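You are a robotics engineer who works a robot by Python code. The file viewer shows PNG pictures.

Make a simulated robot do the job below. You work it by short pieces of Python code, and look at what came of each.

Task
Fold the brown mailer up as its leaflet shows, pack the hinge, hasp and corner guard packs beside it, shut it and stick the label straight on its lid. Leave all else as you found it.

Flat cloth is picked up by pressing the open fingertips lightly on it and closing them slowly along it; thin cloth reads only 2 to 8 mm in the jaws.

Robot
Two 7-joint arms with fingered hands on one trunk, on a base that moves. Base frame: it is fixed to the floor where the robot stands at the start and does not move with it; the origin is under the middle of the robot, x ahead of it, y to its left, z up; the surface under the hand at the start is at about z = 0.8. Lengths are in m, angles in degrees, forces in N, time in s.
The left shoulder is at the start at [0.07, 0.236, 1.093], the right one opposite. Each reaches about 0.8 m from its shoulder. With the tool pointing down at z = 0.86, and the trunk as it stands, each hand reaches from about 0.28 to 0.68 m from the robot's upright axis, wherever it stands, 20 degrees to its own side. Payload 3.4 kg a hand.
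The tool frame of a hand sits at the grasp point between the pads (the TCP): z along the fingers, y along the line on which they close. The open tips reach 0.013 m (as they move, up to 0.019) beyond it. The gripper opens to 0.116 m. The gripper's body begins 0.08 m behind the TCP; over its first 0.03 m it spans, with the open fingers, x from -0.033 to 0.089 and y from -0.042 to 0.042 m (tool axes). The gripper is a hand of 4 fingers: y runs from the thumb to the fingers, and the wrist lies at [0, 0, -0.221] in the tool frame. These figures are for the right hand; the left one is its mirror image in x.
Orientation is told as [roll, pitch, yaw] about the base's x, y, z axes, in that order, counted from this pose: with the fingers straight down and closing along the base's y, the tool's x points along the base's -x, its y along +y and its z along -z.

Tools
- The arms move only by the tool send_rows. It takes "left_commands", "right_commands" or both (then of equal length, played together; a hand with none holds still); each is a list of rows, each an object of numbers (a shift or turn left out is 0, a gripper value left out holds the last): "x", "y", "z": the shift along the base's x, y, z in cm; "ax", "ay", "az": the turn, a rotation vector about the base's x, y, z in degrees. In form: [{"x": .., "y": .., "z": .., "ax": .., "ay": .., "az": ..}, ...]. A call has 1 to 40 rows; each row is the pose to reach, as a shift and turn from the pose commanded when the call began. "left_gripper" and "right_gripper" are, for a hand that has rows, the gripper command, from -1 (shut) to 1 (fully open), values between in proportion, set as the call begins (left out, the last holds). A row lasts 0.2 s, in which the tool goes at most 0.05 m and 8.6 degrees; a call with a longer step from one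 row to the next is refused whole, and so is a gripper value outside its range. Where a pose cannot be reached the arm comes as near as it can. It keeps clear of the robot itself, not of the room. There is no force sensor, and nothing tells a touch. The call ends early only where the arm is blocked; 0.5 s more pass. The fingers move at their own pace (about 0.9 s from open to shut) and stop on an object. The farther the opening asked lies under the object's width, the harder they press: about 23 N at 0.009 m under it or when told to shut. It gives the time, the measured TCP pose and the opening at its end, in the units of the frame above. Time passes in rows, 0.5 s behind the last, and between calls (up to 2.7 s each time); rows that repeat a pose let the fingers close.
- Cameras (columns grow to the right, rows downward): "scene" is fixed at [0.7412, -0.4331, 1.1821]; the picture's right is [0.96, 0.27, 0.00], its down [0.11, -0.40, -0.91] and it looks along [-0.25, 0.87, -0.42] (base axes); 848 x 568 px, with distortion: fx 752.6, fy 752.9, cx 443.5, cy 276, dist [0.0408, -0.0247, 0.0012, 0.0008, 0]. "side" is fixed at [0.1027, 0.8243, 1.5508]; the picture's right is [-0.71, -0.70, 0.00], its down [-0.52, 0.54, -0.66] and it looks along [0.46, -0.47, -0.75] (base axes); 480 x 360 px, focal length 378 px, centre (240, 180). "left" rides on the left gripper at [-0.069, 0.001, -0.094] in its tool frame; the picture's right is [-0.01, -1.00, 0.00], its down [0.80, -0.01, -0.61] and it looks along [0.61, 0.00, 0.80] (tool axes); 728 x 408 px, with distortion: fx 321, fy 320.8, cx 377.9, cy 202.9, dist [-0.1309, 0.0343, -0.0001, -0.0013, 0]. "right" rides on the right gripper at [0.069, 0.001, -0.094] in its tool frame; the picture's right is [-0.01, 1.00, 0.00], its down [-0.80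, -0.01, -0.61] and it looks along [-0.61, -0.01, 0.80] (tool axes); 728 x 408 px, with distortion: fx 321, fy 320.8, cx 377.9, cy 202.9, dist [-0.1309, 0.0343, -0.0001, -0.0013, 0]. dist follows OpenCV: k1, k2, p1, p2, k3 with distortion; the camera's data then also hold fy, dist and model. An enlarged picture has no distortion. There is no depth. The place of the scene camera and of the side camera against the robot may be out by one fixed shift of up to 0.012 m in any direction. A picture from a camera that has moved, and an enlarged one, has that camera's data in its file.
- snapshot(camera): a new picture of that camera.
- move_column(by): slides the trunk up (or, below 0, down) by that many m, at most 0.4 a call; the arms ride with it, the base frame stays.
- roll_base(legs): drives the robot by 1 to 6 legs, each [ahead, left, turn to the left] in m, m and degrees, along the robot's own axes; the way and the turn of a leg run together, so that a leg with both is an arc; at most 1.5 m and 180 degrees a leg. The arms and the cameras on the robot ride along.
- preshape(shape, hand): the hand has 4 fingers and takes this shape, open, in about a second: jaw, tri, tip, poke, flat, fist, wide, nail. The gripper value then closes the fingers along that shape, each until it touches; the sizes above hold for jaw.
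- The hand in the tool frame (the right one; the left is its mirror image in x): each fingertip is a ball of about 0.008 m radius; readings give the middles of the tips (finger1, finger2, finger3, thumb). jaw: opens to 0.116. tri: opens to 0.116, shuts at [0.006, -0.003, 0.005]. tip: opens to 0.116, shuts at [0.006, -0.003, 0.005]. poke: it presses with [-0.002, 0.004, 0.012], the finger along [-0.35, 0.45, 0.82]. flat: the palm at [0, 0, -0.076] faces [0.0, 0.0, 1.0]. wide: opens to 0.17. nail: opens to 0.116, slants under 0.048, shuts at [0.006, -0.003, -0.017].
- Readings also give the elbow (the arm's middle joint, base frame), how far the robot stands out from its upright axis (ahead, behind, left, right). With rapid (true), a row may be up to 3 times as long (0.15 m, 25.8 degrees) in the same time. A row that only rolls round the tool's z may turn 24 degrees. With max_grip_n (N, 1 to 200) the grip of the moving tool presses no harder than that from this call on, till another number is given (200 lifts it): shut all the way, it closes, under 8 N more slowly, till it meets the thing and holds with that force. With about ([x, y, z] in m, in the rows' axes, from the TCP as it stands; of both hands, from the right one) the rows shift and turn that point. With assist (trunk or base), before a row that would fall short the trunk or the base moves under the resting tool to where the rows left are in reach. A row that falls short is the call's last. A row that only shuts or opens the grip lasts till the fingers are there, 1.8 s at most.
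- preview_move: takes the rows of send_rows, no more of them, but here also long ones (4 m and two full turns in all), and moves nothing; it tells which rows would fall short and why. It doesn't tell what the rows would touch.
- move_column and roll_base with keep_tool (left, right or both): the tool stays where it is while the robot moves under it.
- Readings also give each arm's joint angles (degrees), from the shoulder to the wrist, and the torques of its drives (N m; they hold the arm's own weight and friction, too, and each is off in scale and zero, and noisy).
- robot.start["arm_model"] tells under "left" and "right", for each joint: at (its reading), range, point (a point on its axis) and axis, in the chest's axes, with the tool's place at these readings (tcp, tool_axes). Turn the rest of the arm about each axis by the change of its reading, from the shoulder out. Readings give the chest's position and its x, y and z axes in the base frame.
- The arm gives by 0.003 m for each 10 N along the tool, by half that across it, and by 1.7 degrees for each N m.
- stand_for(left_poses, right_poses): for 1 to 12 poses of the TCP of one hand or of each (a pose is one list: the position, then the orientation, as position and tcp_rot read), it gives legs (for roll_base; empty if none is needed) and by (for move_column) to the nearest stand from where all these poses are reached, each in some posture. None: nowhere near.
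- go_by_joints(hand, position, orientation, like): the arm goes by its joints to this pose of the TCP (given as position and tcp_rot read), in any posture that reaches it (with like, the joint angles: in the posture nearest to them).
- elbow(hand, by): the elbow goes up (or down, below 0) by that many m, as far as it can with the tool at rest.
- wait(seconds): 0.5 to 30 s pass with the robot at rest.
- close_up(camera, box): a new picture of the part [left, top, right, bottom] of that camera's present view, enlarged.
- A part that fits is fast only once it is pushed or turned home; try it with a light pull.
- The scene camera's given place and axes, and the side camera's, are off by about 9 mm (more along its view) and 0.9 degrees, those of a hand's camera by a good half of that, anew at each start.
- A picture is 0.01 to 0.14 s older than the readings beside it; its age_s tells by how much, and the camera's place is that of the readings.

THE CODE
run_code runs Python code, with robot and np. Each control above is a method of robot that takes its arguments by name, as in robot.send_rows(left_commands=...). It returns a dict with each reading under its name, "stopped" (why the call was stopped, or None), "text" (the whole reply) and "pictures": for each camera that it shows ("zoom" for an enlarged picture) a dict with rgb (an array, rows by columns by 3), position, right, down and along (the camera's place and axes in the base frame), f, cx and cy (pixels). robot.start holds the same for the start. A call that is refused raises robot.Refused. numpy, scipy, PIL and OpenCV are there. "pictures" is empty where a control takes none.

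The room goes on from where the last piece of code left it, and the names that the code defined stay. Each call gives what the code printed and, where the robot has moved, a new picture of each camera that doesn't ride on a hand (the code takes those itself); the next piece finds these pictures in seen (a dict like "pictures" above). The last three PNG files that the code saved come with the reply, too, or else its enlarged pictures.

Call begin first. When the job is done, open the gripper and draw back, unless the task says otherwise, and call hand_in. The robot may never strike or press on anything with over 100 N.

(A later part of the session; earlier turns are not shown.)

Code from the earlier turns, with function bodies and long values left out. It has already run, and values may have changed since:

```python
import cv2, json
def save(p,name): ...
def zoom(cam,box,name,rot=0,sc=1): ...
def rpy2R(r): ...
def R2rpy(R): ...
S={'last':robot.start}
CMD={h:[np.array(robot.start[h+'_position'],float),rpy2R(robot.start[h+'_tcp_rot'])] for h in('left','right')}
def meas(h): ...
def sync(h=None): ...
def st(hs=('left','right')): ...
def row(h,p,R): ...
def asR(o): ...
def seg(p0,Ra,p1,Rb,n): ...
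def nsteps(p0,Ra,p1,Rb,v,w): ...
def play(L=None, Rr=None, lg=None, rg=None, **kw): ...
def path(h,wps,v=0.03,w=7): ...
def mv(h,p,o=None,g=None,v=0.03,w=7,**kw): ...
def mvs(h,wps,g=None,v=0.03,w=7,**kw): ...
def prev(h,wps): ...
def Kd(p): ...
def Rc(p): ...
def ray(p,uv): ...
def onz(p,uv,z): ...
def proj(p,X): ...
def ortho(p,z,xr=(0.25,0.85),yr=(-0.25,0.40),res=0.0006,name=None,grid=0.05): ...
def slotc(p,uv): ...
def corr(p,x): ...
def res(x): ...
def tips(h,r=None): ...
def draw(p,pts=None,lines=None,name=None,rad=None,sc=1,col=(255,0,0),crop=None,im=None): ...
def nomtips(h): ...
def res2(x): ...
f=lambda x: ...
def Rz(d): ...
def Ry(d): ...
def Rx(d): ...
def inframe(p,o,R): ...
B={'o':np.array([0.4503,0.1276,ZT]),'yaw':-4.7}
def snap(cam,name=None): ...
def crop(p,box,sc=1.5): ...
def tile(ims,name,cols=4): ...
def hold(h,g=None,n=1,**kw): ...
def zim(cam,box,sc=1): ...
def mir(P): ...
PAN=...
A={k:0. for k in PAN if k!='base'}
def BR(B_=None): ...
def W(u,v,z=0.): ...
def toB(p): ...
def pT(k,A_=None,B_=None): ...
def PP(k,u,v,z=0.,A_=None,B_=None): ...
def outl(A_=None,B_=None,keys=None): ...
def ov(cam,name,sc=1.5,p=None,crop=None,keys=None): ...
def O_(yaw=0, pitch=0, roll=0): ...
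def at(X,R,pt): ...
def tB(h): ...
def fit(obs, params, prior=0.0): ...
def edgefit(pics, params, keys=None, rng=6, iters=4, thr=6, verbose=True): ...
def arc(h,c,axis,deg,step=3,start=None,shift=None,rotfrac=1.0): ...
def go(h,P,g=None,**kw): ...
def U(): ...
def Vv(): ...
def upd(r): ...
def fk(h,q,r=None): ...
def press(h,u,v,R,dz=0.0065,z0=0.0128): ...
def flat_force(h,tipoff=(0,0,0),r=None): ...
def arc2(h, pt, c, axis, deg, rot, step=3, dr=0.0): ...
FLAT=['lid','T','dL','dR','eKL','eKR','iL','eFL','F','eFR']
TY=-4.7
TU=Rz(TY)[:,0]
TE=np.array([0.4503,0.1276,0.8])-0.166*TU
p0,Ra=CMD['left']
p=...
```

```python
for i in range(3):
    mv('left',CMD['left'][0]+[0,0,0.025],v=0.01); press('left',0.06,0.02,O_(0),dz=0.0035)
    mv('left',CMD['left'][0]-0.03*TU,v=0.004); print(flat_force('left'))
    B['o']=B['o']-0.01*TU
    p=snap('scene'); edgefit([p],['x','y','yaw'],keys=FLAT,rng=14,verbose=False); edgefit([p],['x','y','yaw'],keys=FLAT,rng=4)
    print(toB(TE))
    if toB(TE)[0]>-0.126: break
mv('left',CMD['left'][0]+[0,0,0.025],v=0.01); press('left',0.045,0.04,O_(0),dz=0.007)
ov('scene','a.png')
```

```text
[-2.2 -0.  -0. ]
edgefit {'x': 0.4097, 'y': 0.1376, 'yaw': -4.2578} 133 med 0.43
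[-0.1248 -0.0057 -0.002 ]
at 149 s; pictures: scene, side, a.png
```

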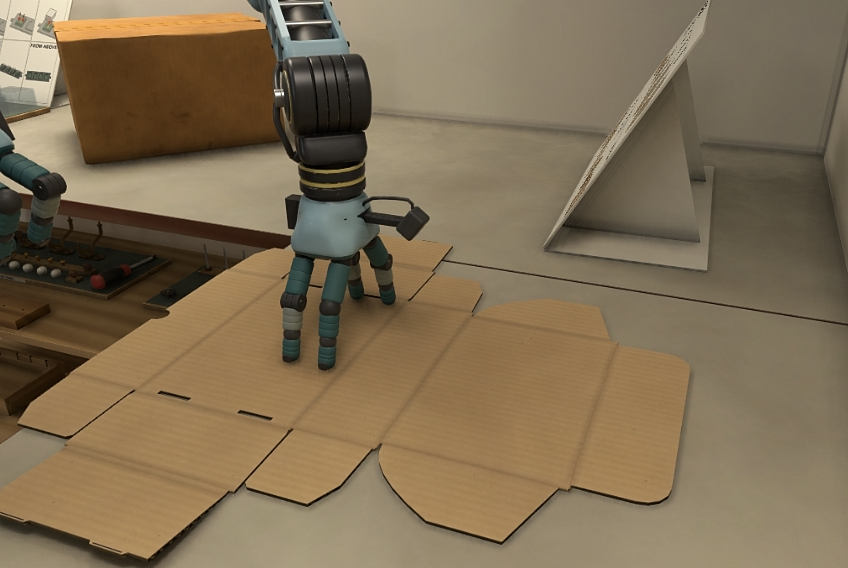

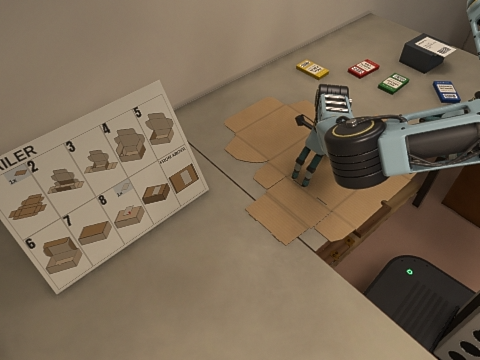

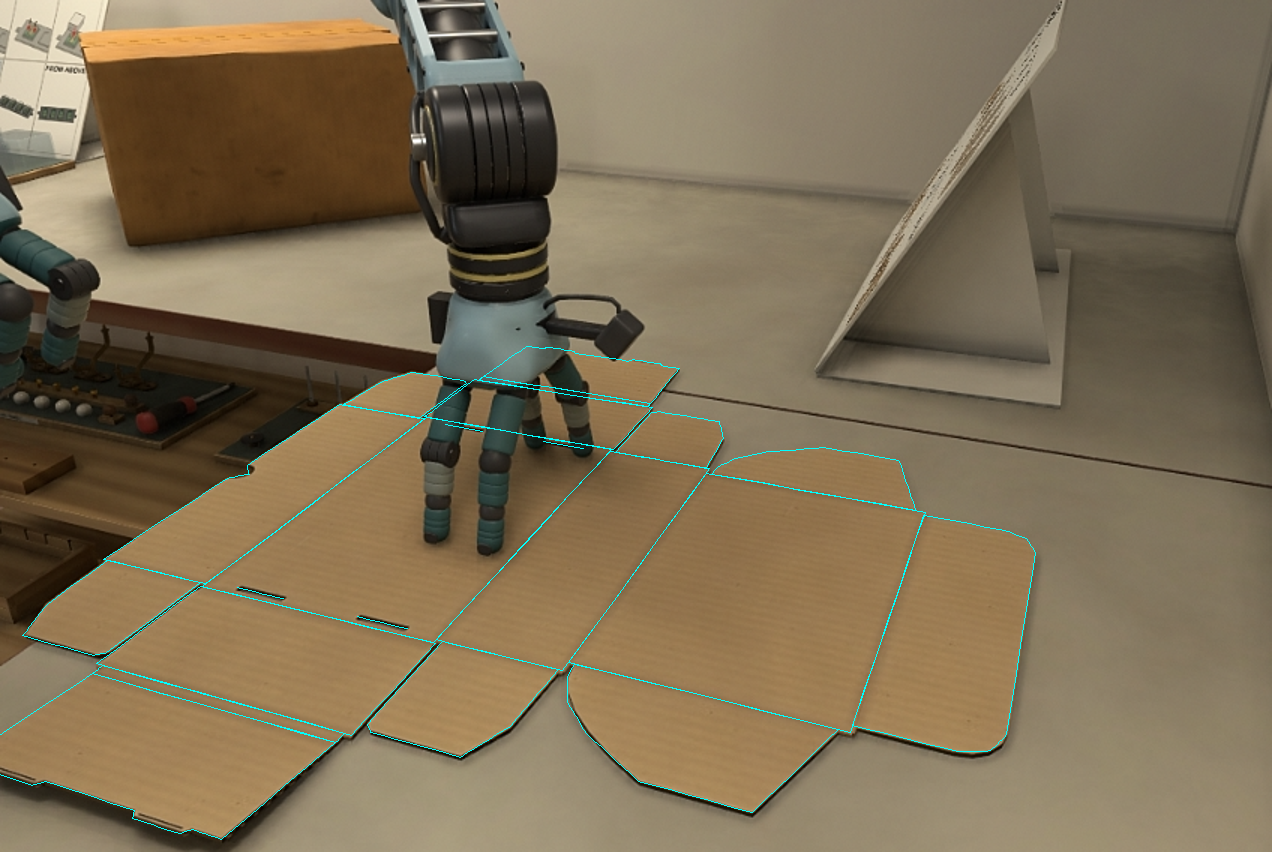

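```python
Rh=O_(90,-32,0); pth=np.array([0,0.028,-0.014])
prev('right',[(at(W(-0.19,-0.075,0.06),Rh,pth),Rh),(at(W(-0.175,-0.075,-0.014),Rh,pth),Rh),(at(W(-0.14,-0.075,-0.014),Rh,pth),Rh),(at(W(-0.08,-0.075,0.06),Rh,pth),Rh)]); st()
```

```text
right hand would fall short: row 1, 2 (row 1: the arm would meet the robot's body; short by 0.089 m and 7.0 degrees; another posture of the arm reaches the last pose; with assist the robot looks for a place from which the rows are in reach)
right fingertips at the last pose, as now bent (base frame): [[0.335, 0.058, 0.864], [0.338, 0.096, 0.863], [0.378, 0.093, 0.884], [0.374, 0.055, 0.883]]
left [0.4553, 0.1743, 0.8131] [0.0, -0.3, -4.1] gap 0.1152 err [-2.3  0.2  5.3] q [62.5, 40.5, -92.1, 91.7, -112.6, 71.1, -38.8] elb [0.2707, 0.3901, 1.1461]
right [0.2462, 0.0091, 0.9178] [-20.6, -0.1, 84.9] gap 0.0285 err [ 8.3  7.8 -4.2] q [93.9, -2.8, -118.0, 130.1, 60.8, -82.7, -35.9] elb [0.3415, -0.1952, 1.2538]
at 149 s; pictures: scene, side
```

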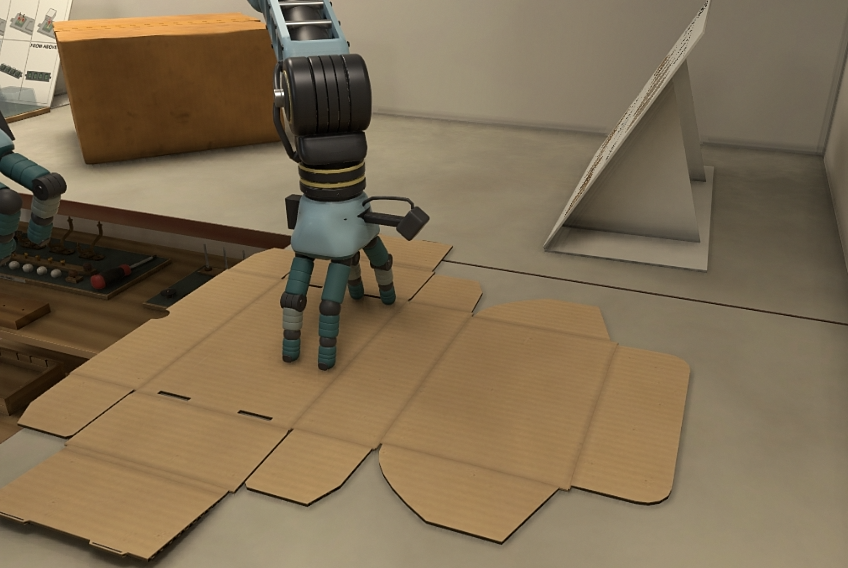

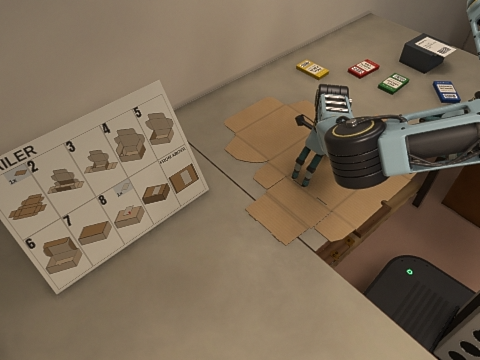

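```python
mv('left',W(0.045,0.04,0.10),v=0.015); sync('right'); mv('right',[0.34,-0.1,0.95],O_(90,-20,0))
r=upd(robot.roll_base(legs=[[-0.12,0.04,0]])); sync(); st(); print(r['robot x, y, heading'],r['chest position'])
prev('right',[(at(W(-0.19,-0.075,0.06),Rh,pth),Rh),(at(W(-0.175,-0.075,-0.014),Rh,pth),Rh),(at(W(-0.14,-0.075,-0.014),Rh,pth),Rh),(at(W(-0.08,-0.075,0.06),Rh,pth),Rh)])
mv('left',W(0.045,0.04,0.10),O_(0)); ov('left','a.png')
```

```text
left [0.333, 0.2158, 0.905] [0.0, -0.3, -4.1] gap 0.1157 err [0. 0. 0.] q [71.5, 45.7, -88.9, 102.6, -105.6, 80.9, -36.2] elb [0.1493, 0.4524, 1.181]
right [0.2168, -0.0585, 0.9508] [-20.0, -0.1, 85.5] gap 0.0285 err [0. 0. 0.] q [108.8, 30.2, -126.5, 139.8, 60.0, -69.3, -59.9] elb [0.1902, -0.3109, 1.3094]
[-0.1248, 0.0372, 0.3] [-0.1193, 0.0419, 1.2485]
every row is in reach
right fingertips at the last pose, as now bent (base frame): [[0.327, 0.049, 0.868], [0.331, 0.087, 0.867], [0.369, 0.084, 0.891], [0.365, 0.046, 0.89]]
at 156 s; pictures: scene, side, a.png
```

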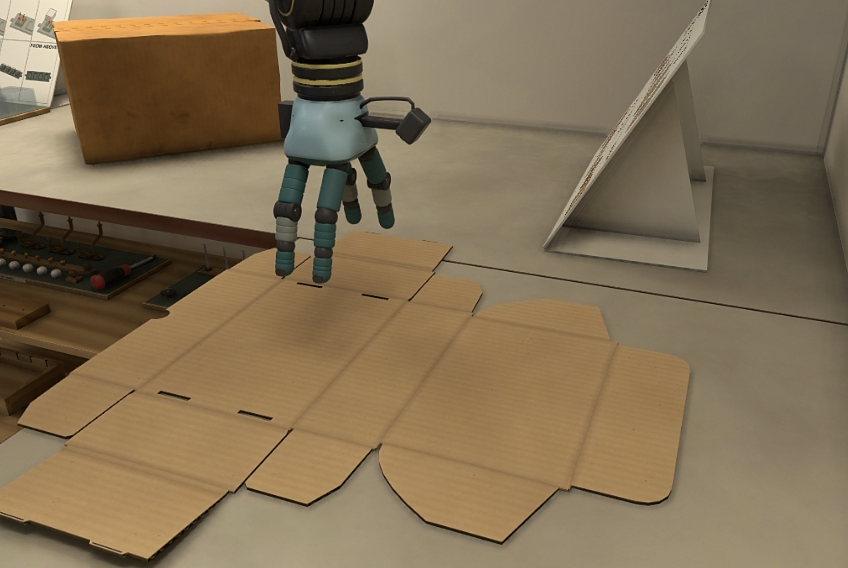

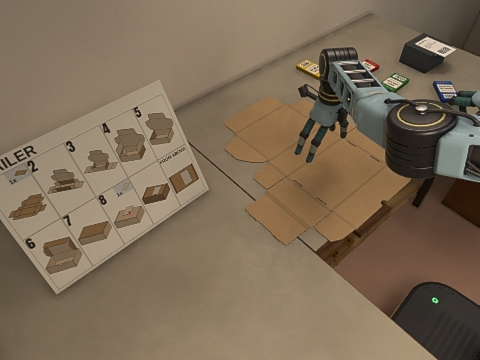

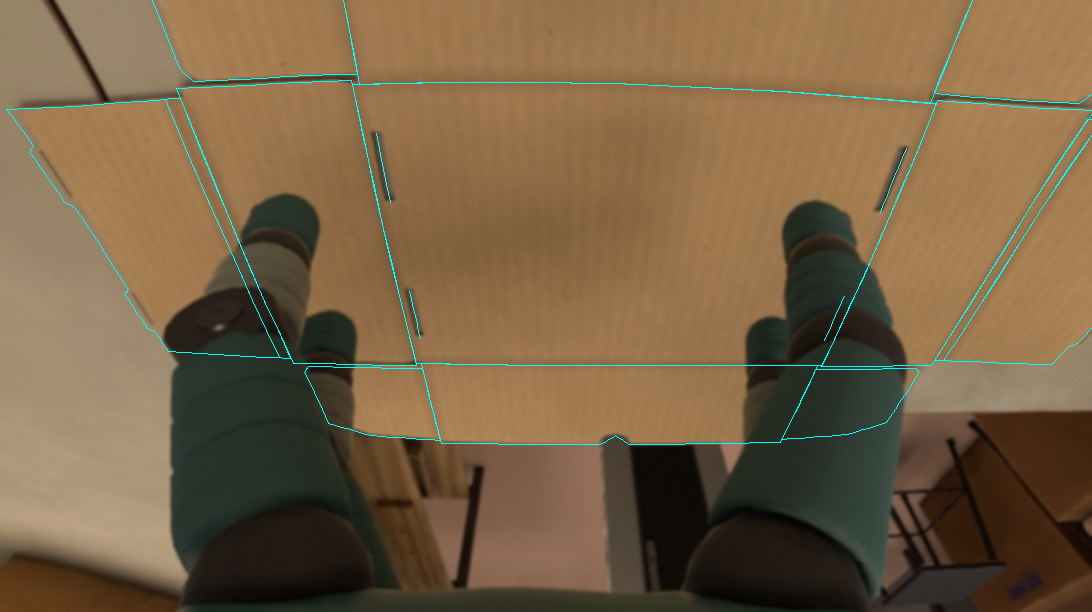

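```python
press('left',0.047,0.04,O_(0),dz=0.007)
mvs('right',[(at(W(-0.19,-0.075,0.06),Rh,pth),Rh),(at(W(-0.175,-0.075,-0.015),Rh,pth),Rh)],g=-0.2)
print(tB('right'))
mv('right',at(W(-0.139,-0.075,-0.015),Rh,pth),v=0.008); print(tB('right'))
ims=[zim('scene',(0,180,380,470),0.8)]
for d,ro in ((30,0),(30,0),(35,5)):
    r=go('right',arc2('right',pth,W(-0.077,0,-0.001),Vv(),d,ro,step=4)); print(tB('right')[:2].ravel(),flat_force('right',pth),r['left_position'])
    ims.append(zim('scene',(0,180,380,470),0.8))
tile(ims,'a.png',2)
```

```text
[[-0.1735 -0.0932 -0.0167]
 [-0.1744 -0.0555 -0.0169]
 [-0.1262 -0.055   0.0133]
 [-0.1261 -0.0934  0.0132]]
[[-0.1374 -0.0952 -0.0163]
 [-0.1384 -0.0575 -0.0165]
 [-0.0902 -0.0568  0.0137]
 [-0.09   -0.0952  0.0136]]
[-0.1364 -0.0948  0.0155 -0.1358 -0.0571  0.0147] [ 2.7 -2.   1.3] [0.4618, 0.1736, 0.8147]
[-0.1186 -0.096   0.045  -0.1188 -0.0583  0.0441] [ 4.8 -0.8  2.2] [0.462, 0.1731, 0.8152]
[-0.0864 -0.0948  0.0614 -0.0868 -0.0571  0.0604] [ 3.8 -0.2  1.4] [0.4621, 0.1734, 0.8145]
at 170 s; pictures: scene, side, a.png
```

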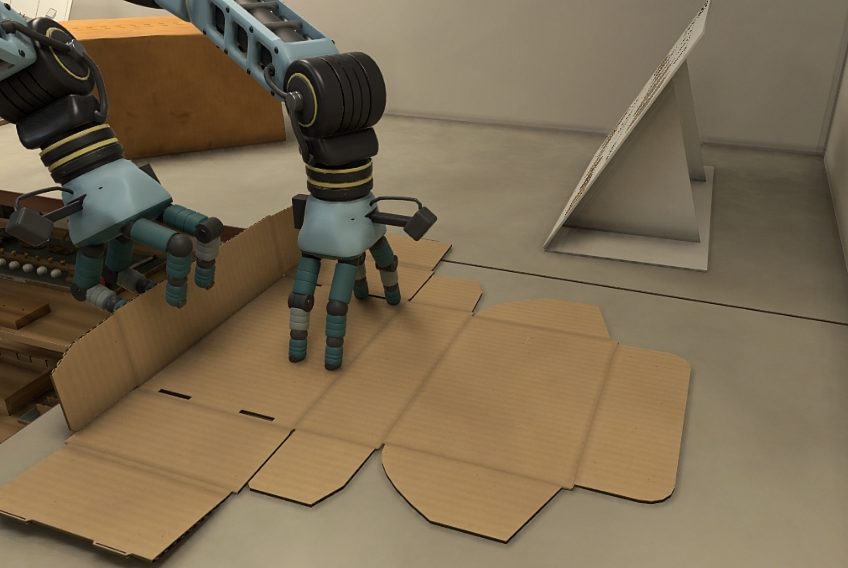

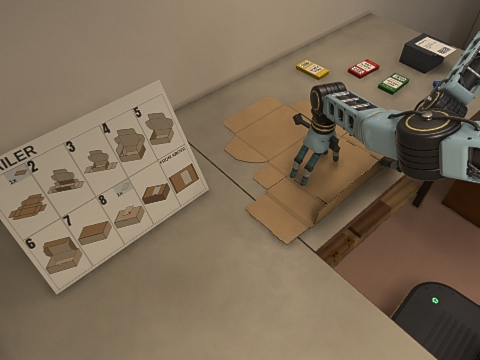

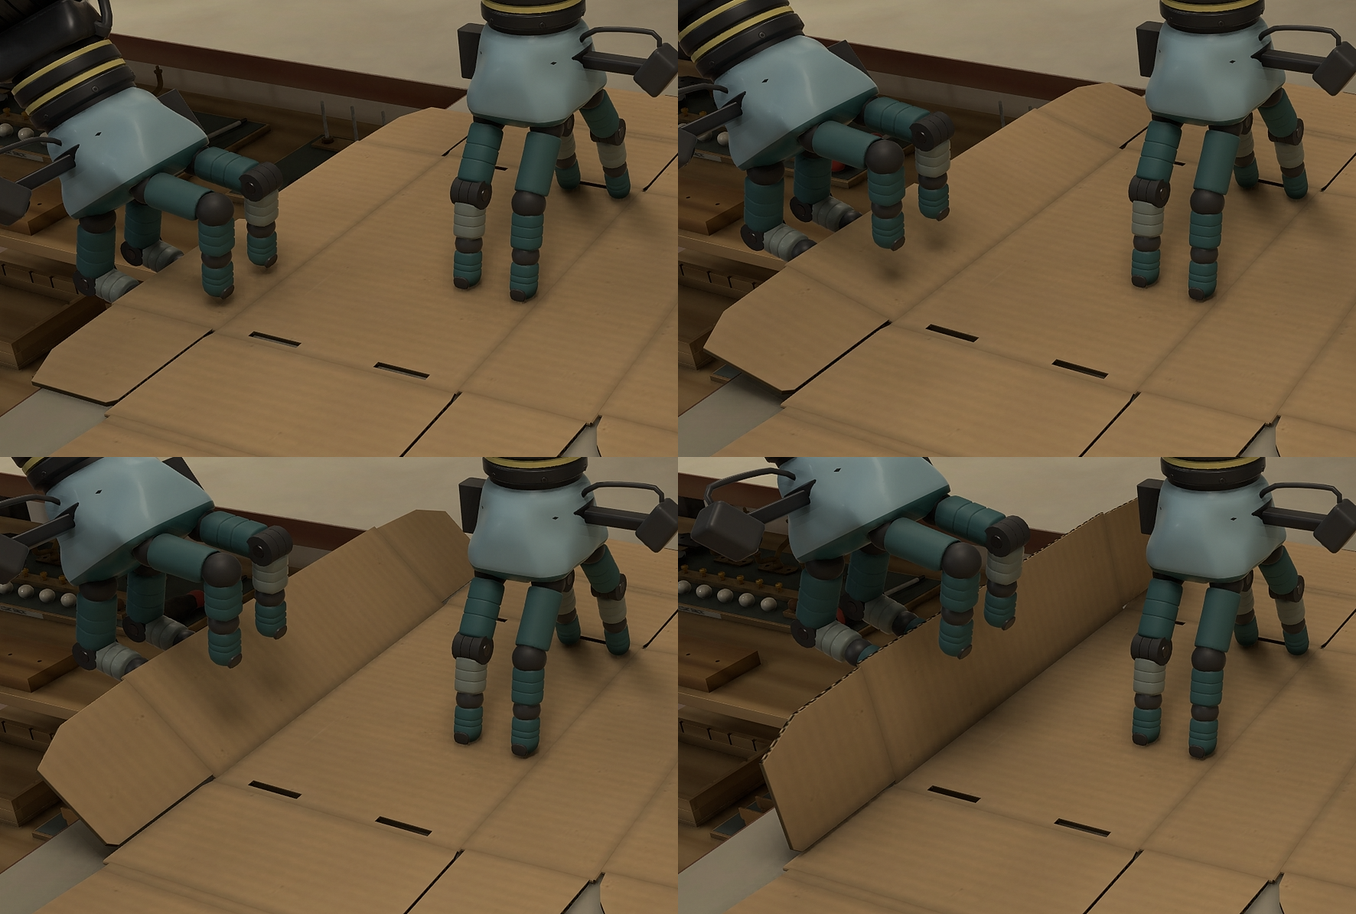

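```python
FL2=['lid','T','dL','dR','eKL','eKR','iL','iR']
def refit(keys=None,rng=10,p=None):
    p=p or snap('scene'); edgefit([p],['x','y','yaw'],keys=keys or FL2,rng=rng,verbose=False); edgefit([p],['x','y','yaw'],keys=keys or FL2,rng=4); return p
def anglefit(k,keys,lo,hi,pics,step=2):
    # coarse search by edge strength, then refine
    best=[]
    fs=[cv2.GaussianBlur(np.asarray(p['rgb']).astype(np.float32),(0,0),1.0) for p in pics]
    for a in np.arange(lo,hi+.1,step):
        A_=dict(A); A_[k]=a; sc=0
        for p,f in zip(pics,fs):
            for kk in keys:
                P=np.array(PAN[kk][3]); P=np.r_[P,P[:1]]; R,t=pT(kk,A_)
                for i in range(len(P)-1):
                    n=int(np.linalg.norm(P[i+1]-P[i])/0.005)
                    if n<2: continue
                    Q=np.linspace(P[i],P[i+1],n); uv=proj(p,t+np.c_[Q,np.zeros(n)]@R.T); d=uv[-1]-uv[0]; d/=np.linalg.norm(d)+1e-9; nn=np.array([-d[1],d[0]])
                    a1=(uv+1.5*nn).astype(np.float32); a2=(uv-1.5*nn).astype(np.float32)
                    g=np.abs(cv2.remap(f,a1[None,:,0],a1[None,:,1],1,borderMode=cv2.BORDER_REPLICATE)-cv2.remap(f,a2[None,:,0],a2[None,:,1],1,borderMode=cv2.BORDER_REPLICATE))[0].sum(1)
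                    sc+=np.minimum(g,60).sum()
        best.append((sc,a))
    A[k]=float(max(best)[1]); return A[k]
p=refit(); print(anglefit('F',['F','eFR','eFL'],60,120,[p],1))
r=go('right',arc2('right',pth,W(-0.077,0,-0.001),Vv(),24,8,step=4)); print(tB('right')[:2].ravel(),flat_force('right',pth))
p=refit(); print(anglefit('F',['F','eFR','eFL'],80,140,[p],1)); ov('scene','a.png',p=p)
r=go('right',arc2('right',pth,W(-0.077,0,-0.001),Vv(),-55,-13,step=6))
p=refit(); print(anglefit('F',['F','eFR','eFL'],50,120,[p],1)); ov('scene','b.png',p=p)
```

```text
edgefit {'x': 0.4108, 'y': 0.1375, 'yaw': -3.8411} 111 med 0.44
79.0
[-0.0608 -0.0936  0.0604 -0.061  -0.0559  0.0597] [3.6 0.6 0.7]
edgefit {'x': 0.4115, 'y': 0.1368, 'yaw': -3.4767} 116 med 0.47
139.0
edgefit {'x': 0.4114, 'y': 0.1368, 'yaw': -3.4706} 116 med 0.34
71.0
at 175 s; pictures: scene, side, a.png, b.png
```

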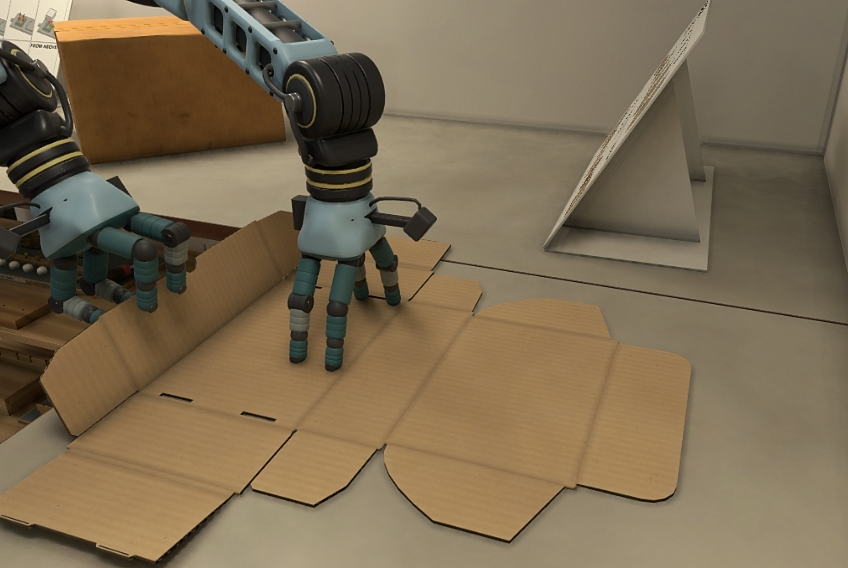

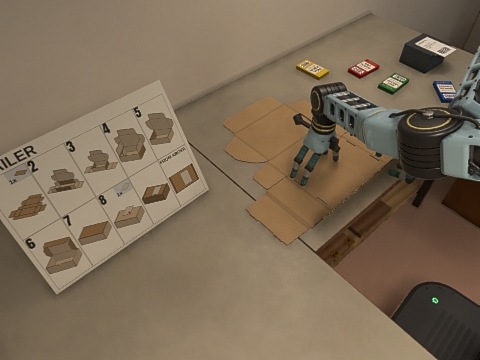

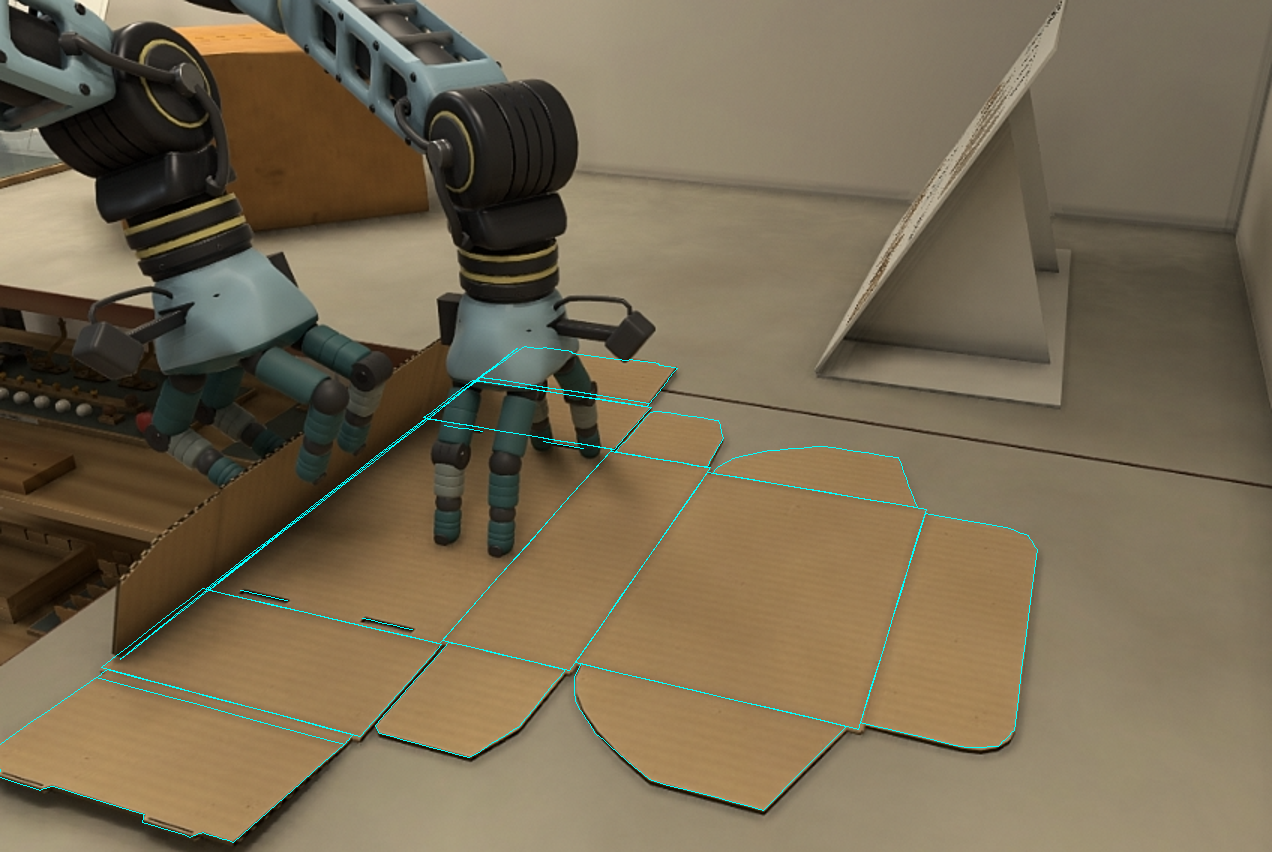

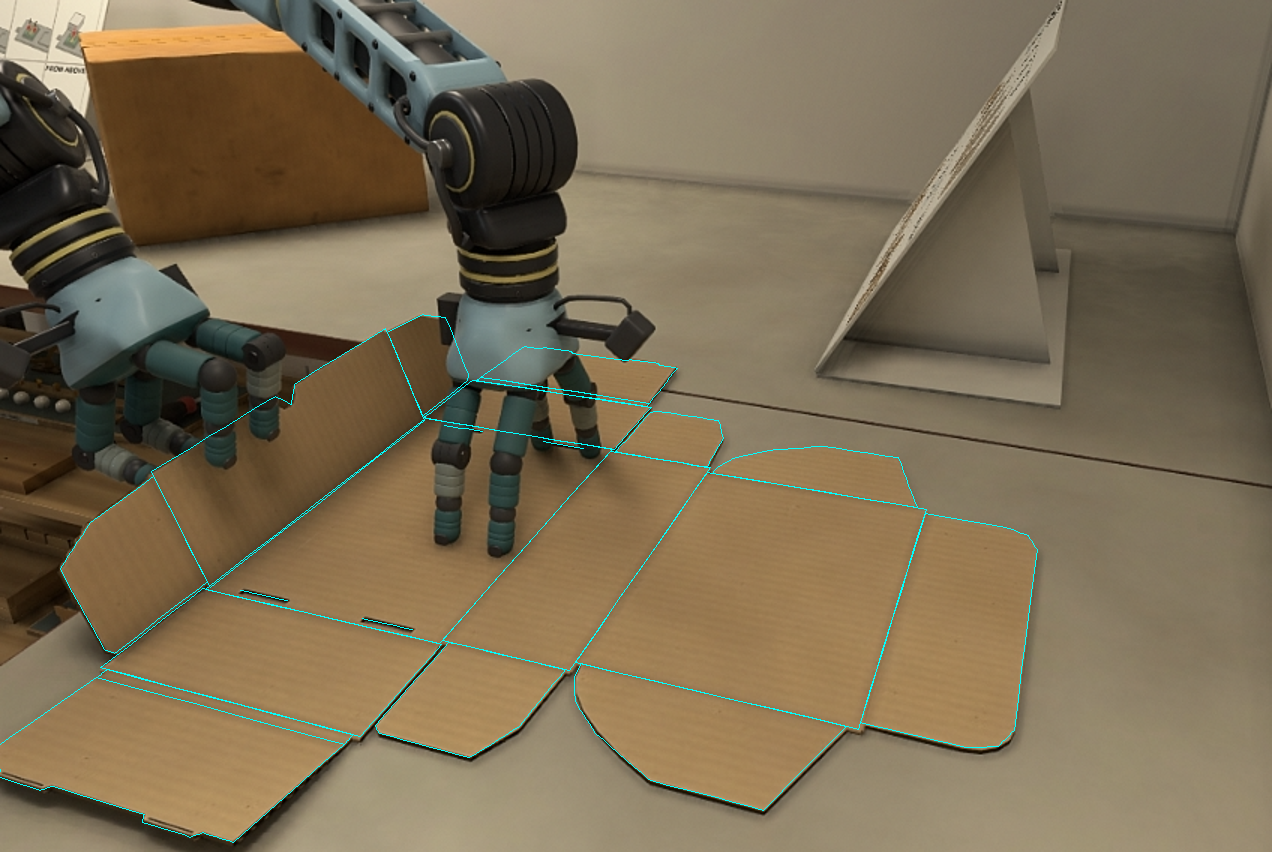

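```python
fit([(p,'eFR',(-0.135,-0.192),(118/1.5,585/1.5))],['F']); A['F']=71
def anglefit(k,keys,lo,hi,pics,step=2):
    best=[]
    fs=[cv2.GaussianBlur(np.asarray(p['rgb']).astype(np.float32),(0,0),1.0) for p in pics]
    for a in np.arange(lo,hi+.1,step):
        A_=dict(A); A_[k]=a; sc=0
        for p,f in zip(pics,fs):
            for kk in keys:
                P=np.array(PAN[kk][3]); P=np.r_[P,P[:1]]; R,t=pT(kk,A_)
                nrm=R[:,2]; vw=t+R@np.r_[P.mean(0),0]-p['position']; wgt=min(1,0.4+abs(nrm@vw)/np.linalg.norm(vw)*5)
                for i in range(len(P)-1):
                    n=int(np.linalg.norm(P[i+1]-P[i])/0.005)
                    if n<2: continue
                    Q=np.linspace(P[i],P[i+1],n); X=t+np.c_[Q,np.zeros(n)]@R.T
                    if ((X-p['position'])@np.array(p['along'])).min()<0.02: continue
                    uv=proj(p,X); d=uv[-1]-uv[0]; d/=np.linalg.norm(d)+1e-9; nn=np.array([-d[1],d[0]])
                    a1=(uv+1.5*nn).astype(np.float32); a2=(uv-1.5*nn).astype(np.float32)
                    g=np.abs(cv2.remap(f,a1[None,:,0],a1[None,:,1],1,borderMode=cv2.BORDER_REPLICATE)-cv2.remap(f,a2[None,:,0],a2[None,:,1],1,borderMode=cv2.BORDER_REPLICATE))[0].sum(1)
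                    sc+=np.minimum(g,60).sum()*wgt
        best.append((sc,a))
    A[k]=float(max(best)[1]); return A[k]
r=go('right',arc2('right',pth,W(-0.077,0,-0.001),Vv(),55,13,step=6))
r=go('right',arc2('right',pth,W(-0.077,0,-0.001),Vv(),16,6,step=4)); print(tB('right')[:2].ravel(),flat_force('right',pth))
p=refit(); pl=snap('left'); print(anglefit('F',['F','eFR','eFL'],110,135,[p,pl],1)); ov('scene','a.png',p=p); ov('left','c.png',p=pl)
r=go('right',arc2('right',pth,W(-0.077,0,-0.001),Vv(),-58,-13,step=6))
p=refit(); print(anglefit('F',['F','eFR','eFL'],50,120,[p],1)); ov('scene','b.png',p=p)
```

```text
fit {'F': 108.7383} res [ 0.6 -1.1]
[-0.0448 -0.0937  0.0546 -0.0449 -0.056   0.0541] [3.9 1.2 0.4]
edgefit {'x': 0.4115, 'y': 0.1368, 'yaw': -3.4637} 116 med 0.32
125.0
edgefit {'x': 0.4115, 'y': 0.1368, 'yaw': -3.461} 116 med 0.33
85.0
at 181 s; pictures: scene, side, a.png, c.png, b.png
```

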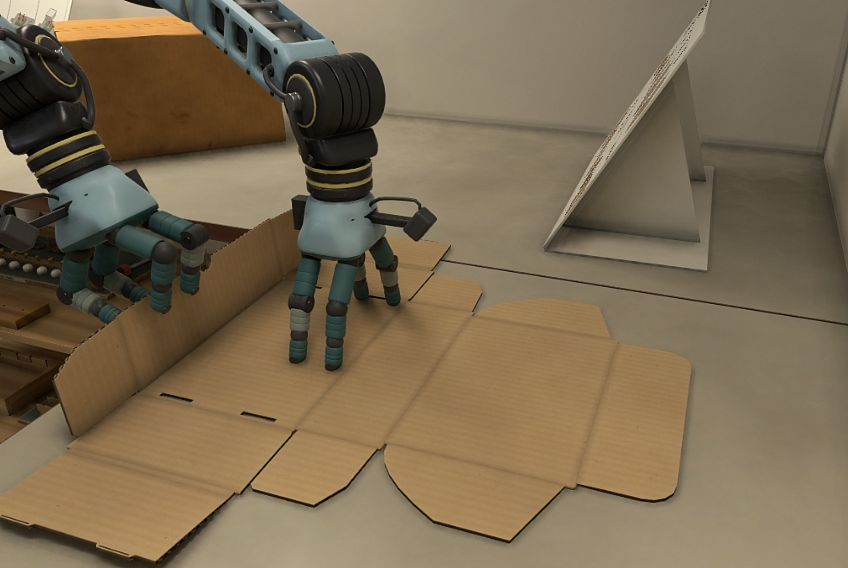

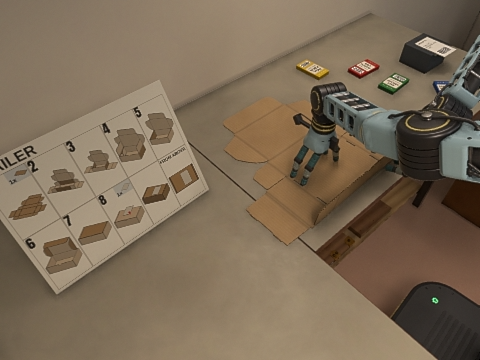

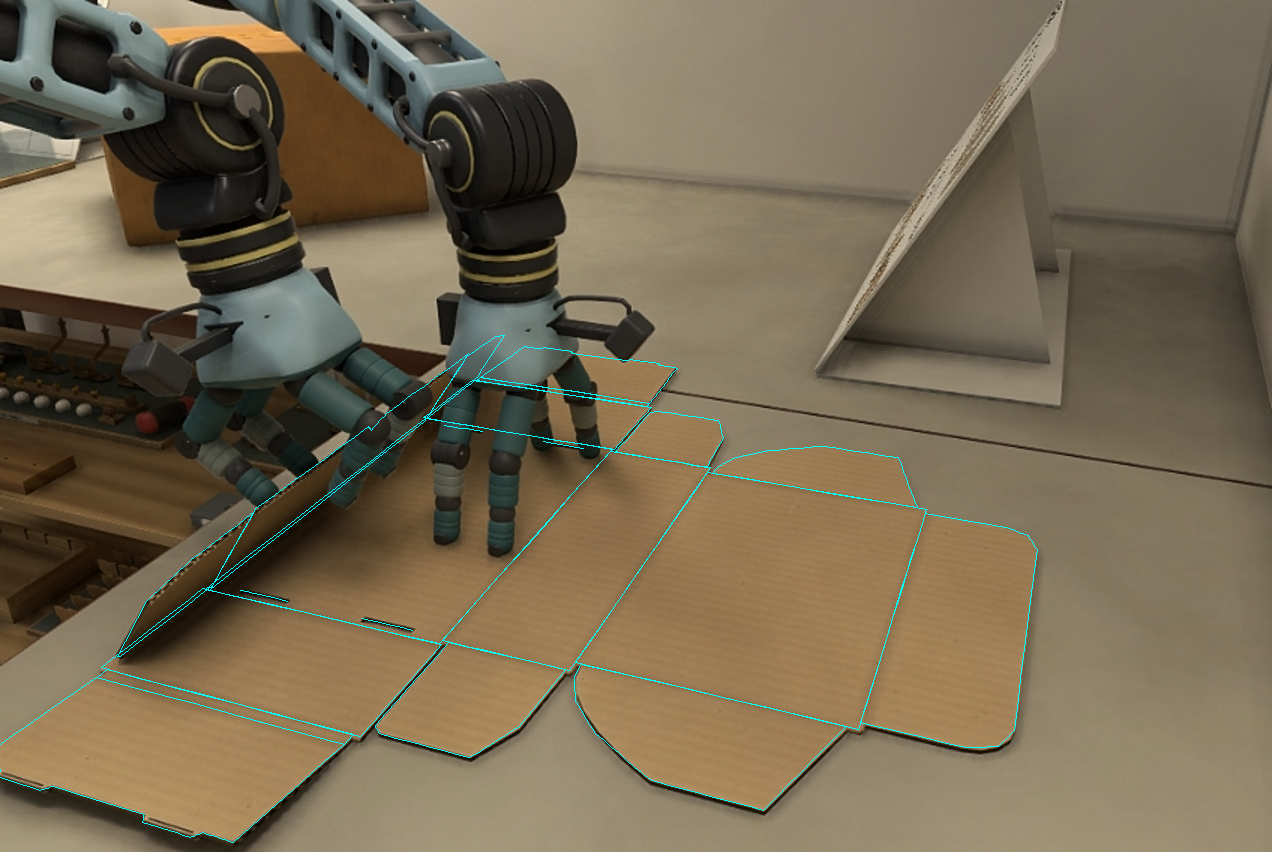

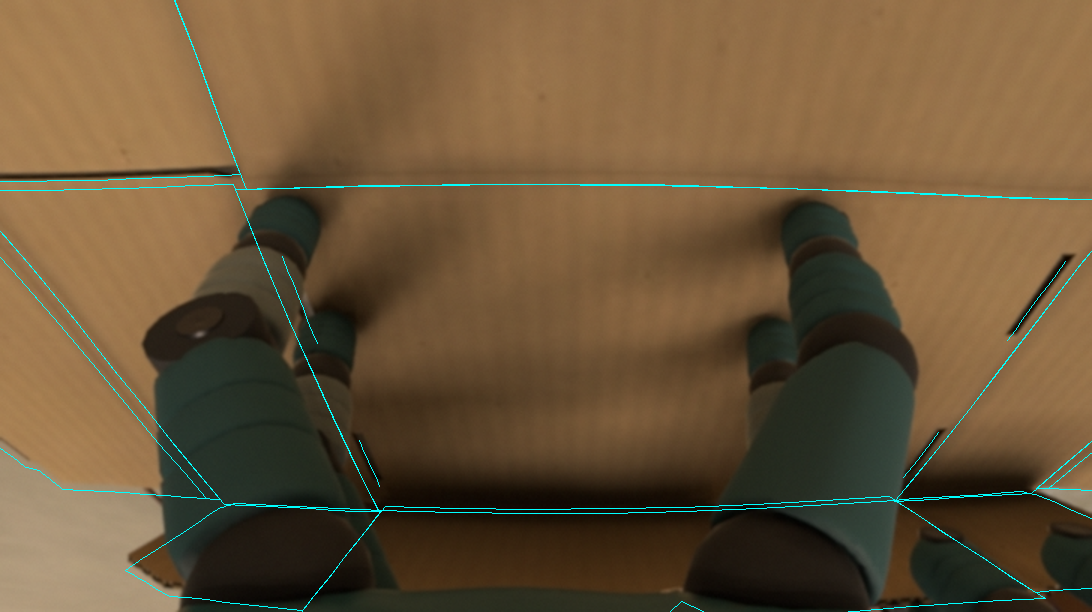

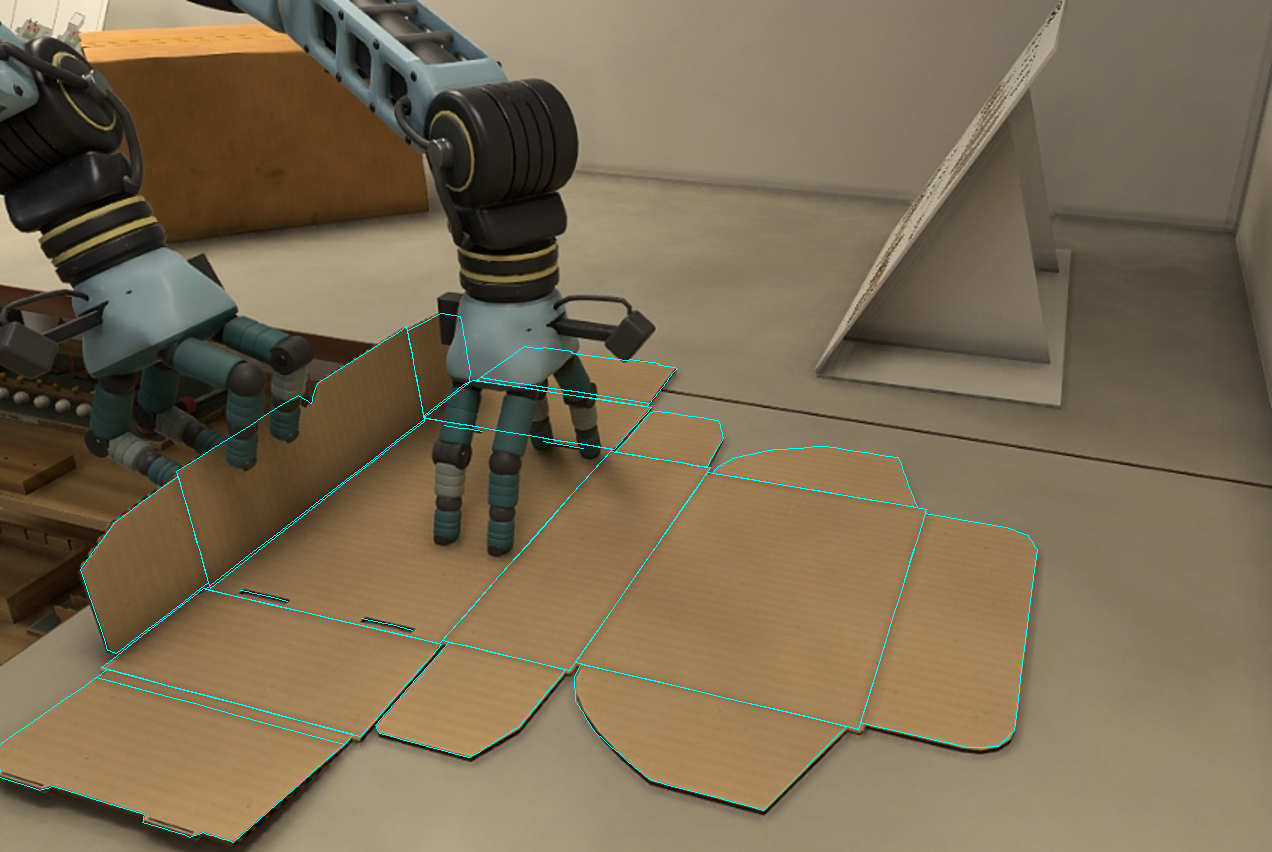

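```python
mv('right',CMD['right'][0]+np.array([-0.0,0,0.09]),v=0.015)
mv('left',W(0.047,0.04,0.13),v=0.02)
mv('right',[0.33,-0.15,0.98],O_(0))
r=upd(robot.roll_base(legs=[[0.17,0.0,0]])); sync(); print(r['stopped'],r['robot x, y, heading'])
r=upd(robot.move_column(by=-0.05)); sync(); st(); print(r['chest position'])
p=refit(); print(anglefit('F',['F','eFR','eFL'],70,100,[p],1))
Rn=O_(0,0,12); ptn=np.array([0,-0.022,-0.018])
prev('right',[(at(W(0.245,-0.19,0.05),Rn,ptn),Rn),(at(W(0.245,-0.19,0.003),Rn,ptn),Rn),(at(W(0.245,-0.16,0.05),O_(0,0,-15),ptn),O_(0,0,-15))])
prev('left',[(W(0.21,0.03,0.05),O_(0)),(W(0.21,0.03,0.005),O_(0))])
```

```text
None [0.0525, 0.0417, 0.3]
left [0.6345, 0.1749, 0.8811] [0.0, 0.2, -4.2] gap 0.1147 err [0. 0. 0.] q [77.2, 20.1, -85.9, 59.6, -100.2, 83.6, -54.6] elb [0.3805, 0.3436, 1.1434]
right [0.5045, -0.1485, 0.9309] [0.1, -0.2, -3.2] gap 0.0458 err [0. 0. 0.] q [96.3, 49.9, -105.7, 108.6, 90.2, -78.2, -28.6] elb [0.3188, -0.3861, 1.212]
[0.0539, 0.0404, 1.2005]
edgefit {'x': 0.4114, 'y': 0.1368, 'yaw': -3.4611} 117 med 0.49
85.0
right hand would fall short: row 3 (row 3: the arm is stretched; short by 0.016 m and 10.0 degrees; the last pose is in reach with the trunk moved by -0.1 m; with assist the robot looks for a place from which the rows are in reach)
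right fingertips at the last pose, as now bent (base frame): [[0.63, 0.011, 0.834], [0.668, 0.008, 0.834], [0.664, -0.046, 0.849], [0.627, -0.044, 0.849]]
every row is in reach
left fingertips at the last pose, as now bent (base frame): [[0.645, 0.219, 0.801], [0.608, 0.221, 0.801], [0.6, 0.089, 0.801], [0.637, 0.087, 0.802]]
at 193 s; pictures: scene, side
```

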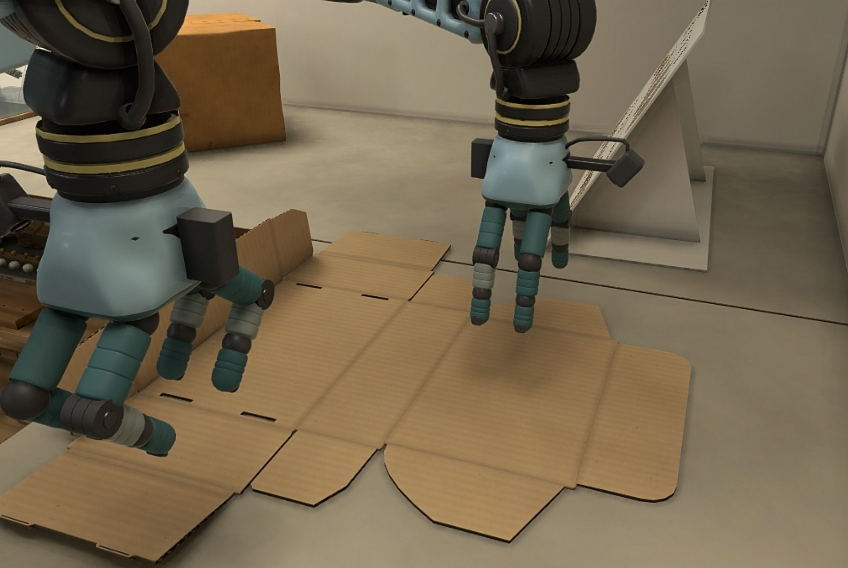

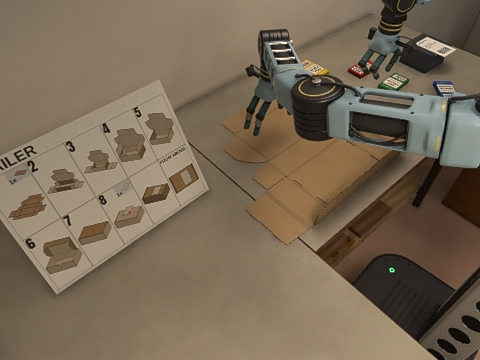

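```python
mv('left',W(0.21,0.02,0.12),O_(0)); mv('right',[0.5,-0.15,0.97])
r=upd(robot.move_column(by=-0.04)); sync()
press('left',0.235,0.02,O_(0),dz=0.009); st(['left'])
mvs('right',[(at(W(0.245,-0.20,0.07),Rn,ptn),Rn),(at(W(0.245,-0.192,0.02),Rn,ptn),Rn)],g=-0.5)
mv('right',at(W(0.245,-0.192,0.003),Rn,ptn),v=0.006); print(tB('right')[2:].ravel(),flat_force('right',ptn))
for v_ in (-0.184,-0.180,-0.177,-0.175,-0.173,-0.171):
    r=mv('right',at(W(0.245,v_,0.003),Rn,ptn),v=0.003); f=flat_force('right',ptn); print(v_,tB('right')[2:].ravel(),f)
    if f[1]>5.5: break
zim('right',(220,60,560,300),1.5).save('a.png')
```

```text
left [0.6481, 0.143, 0.8128] [-0.1, -0.2, -3.4] gap 0.1158 err [0.9 0.5 7. ] q [75.1, 9.0, -87.1, 43.8, -100.7, 79.5, -58.0] elb [0.3864, 0.2911, 1.0931]
[ 0.2656 -0.1911  0.0066  0.227  -0.1906  0.0065] [ 0.4 -0.  -0. ]
-0.184 [ 0.2667 -0.186   0.0056  0.2281 -0.1866  0.0067] [1.2 3.1 0.3]
-0.18 [ 0.266  -0.1821  0.0061  0.2276 -0.1812  0.0053] [1.4 3.2 0.3]
-0.177 [ 0.2654 -0.18    0.0066  0.227  -0.1791  0.0058] [1.1 3.7 0.3]
-0.175 [ 0.2663 -0.178   0.0072  0.2279 -0.1772  0.0063] [0.7 6.2 0.6]
at 208 s; pictures: scene, side, a.png
```

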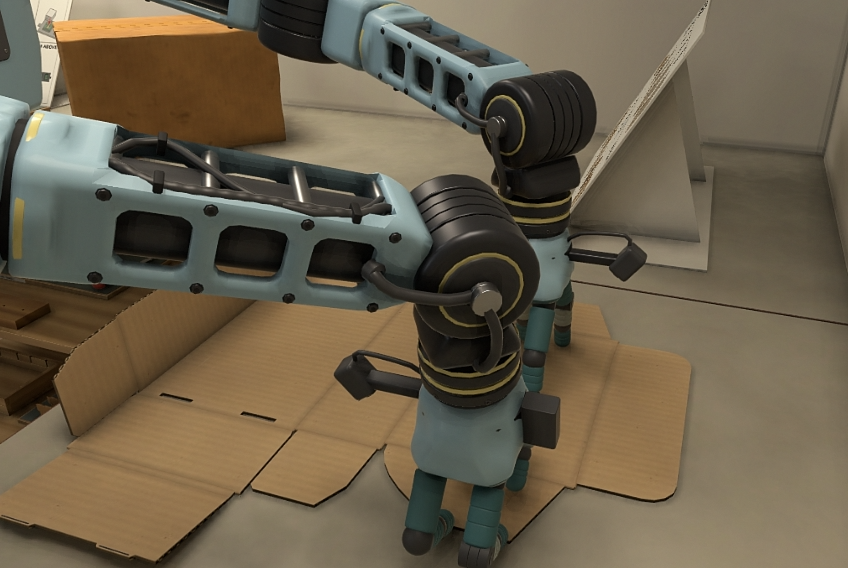

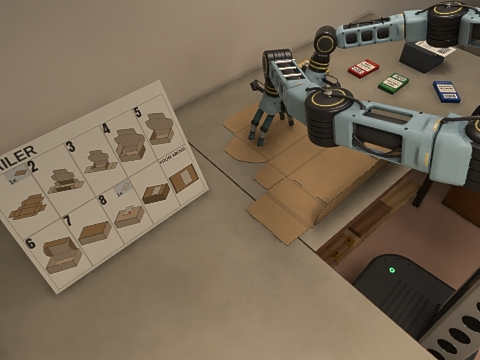

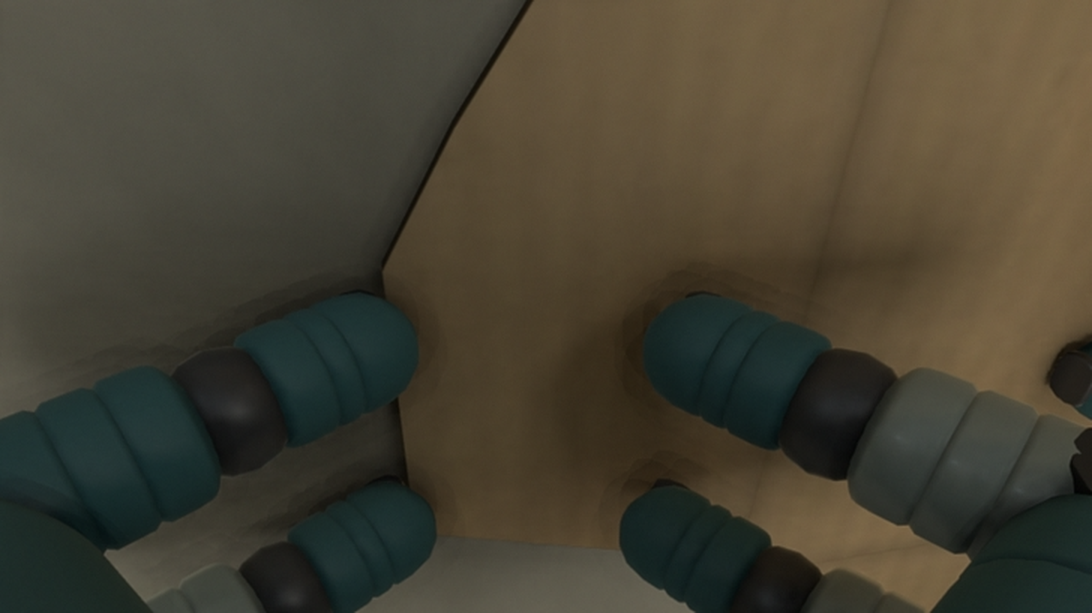

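```python
r=mv('right',at(W(0.245,-0.1725,0.0035),Rn,ptn),v=0.003); print(tB('right')[2:].ravel(),flat_force('right',ptn))
P=arc2('right',ptn,W(0,-0.111,-0.001),U(),-44,-20,step=3); prev('right',[P[len(P)//2],P[-1]])
ims=[]
for d,ro in ((-14,-6),(-15,-7),(-15,-7)):
    r=go('right',arc2('right',ptn,W(0,-0.111,-0.001),U(),d,ro,step=2.5)); print(tB('right')[2:].ravel(),flat_force('right',ptn),r['left_position'])
    ims.append(zim('scene',(330,380,630,568),0.7))
tile(ims,'a.png',2)
```

```text
[ 0.2664 -0.1778  0.0071  0.228  -0.1769  0.0064] [3.3 9.8 0.9]
right hand would fall short: row 2 (row 2: the arm is stretched; short by 0.003 m and 2.0 degrees; the last pose is in reach with the trunk moved by -0.05 m; with assist the robot looks for a place from which the rows are in reach)
right fingertips at the last pose, as now bent (base frame): [[0.631, 0.016, 0.838], [0.669, 0.014, 0.839], [0.667, -0.031, 0.845], [0.629, -0.029, 0.845]]
[ 0.2672 -0.1711  0.0135  0.2294 -0.1713  0.0173] [-1.6  7.1 -0. ] [0.6466, 0.1431, 0.8137]
[ 0.2653 -0.1617  0.0301  0.2276 -0.1623  0.0303] [ 0.3 -0.4  0.1] [0.6473, 0.1452, 0.8141]
[ 0.2649 -0.1516  0.0403  0.2272 -0.1524  0.0408] [ 0.  -0.7  0.2] [0.6473, 0.145, 0.814]
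at 215 s; pictures: scene, side, a.png
```

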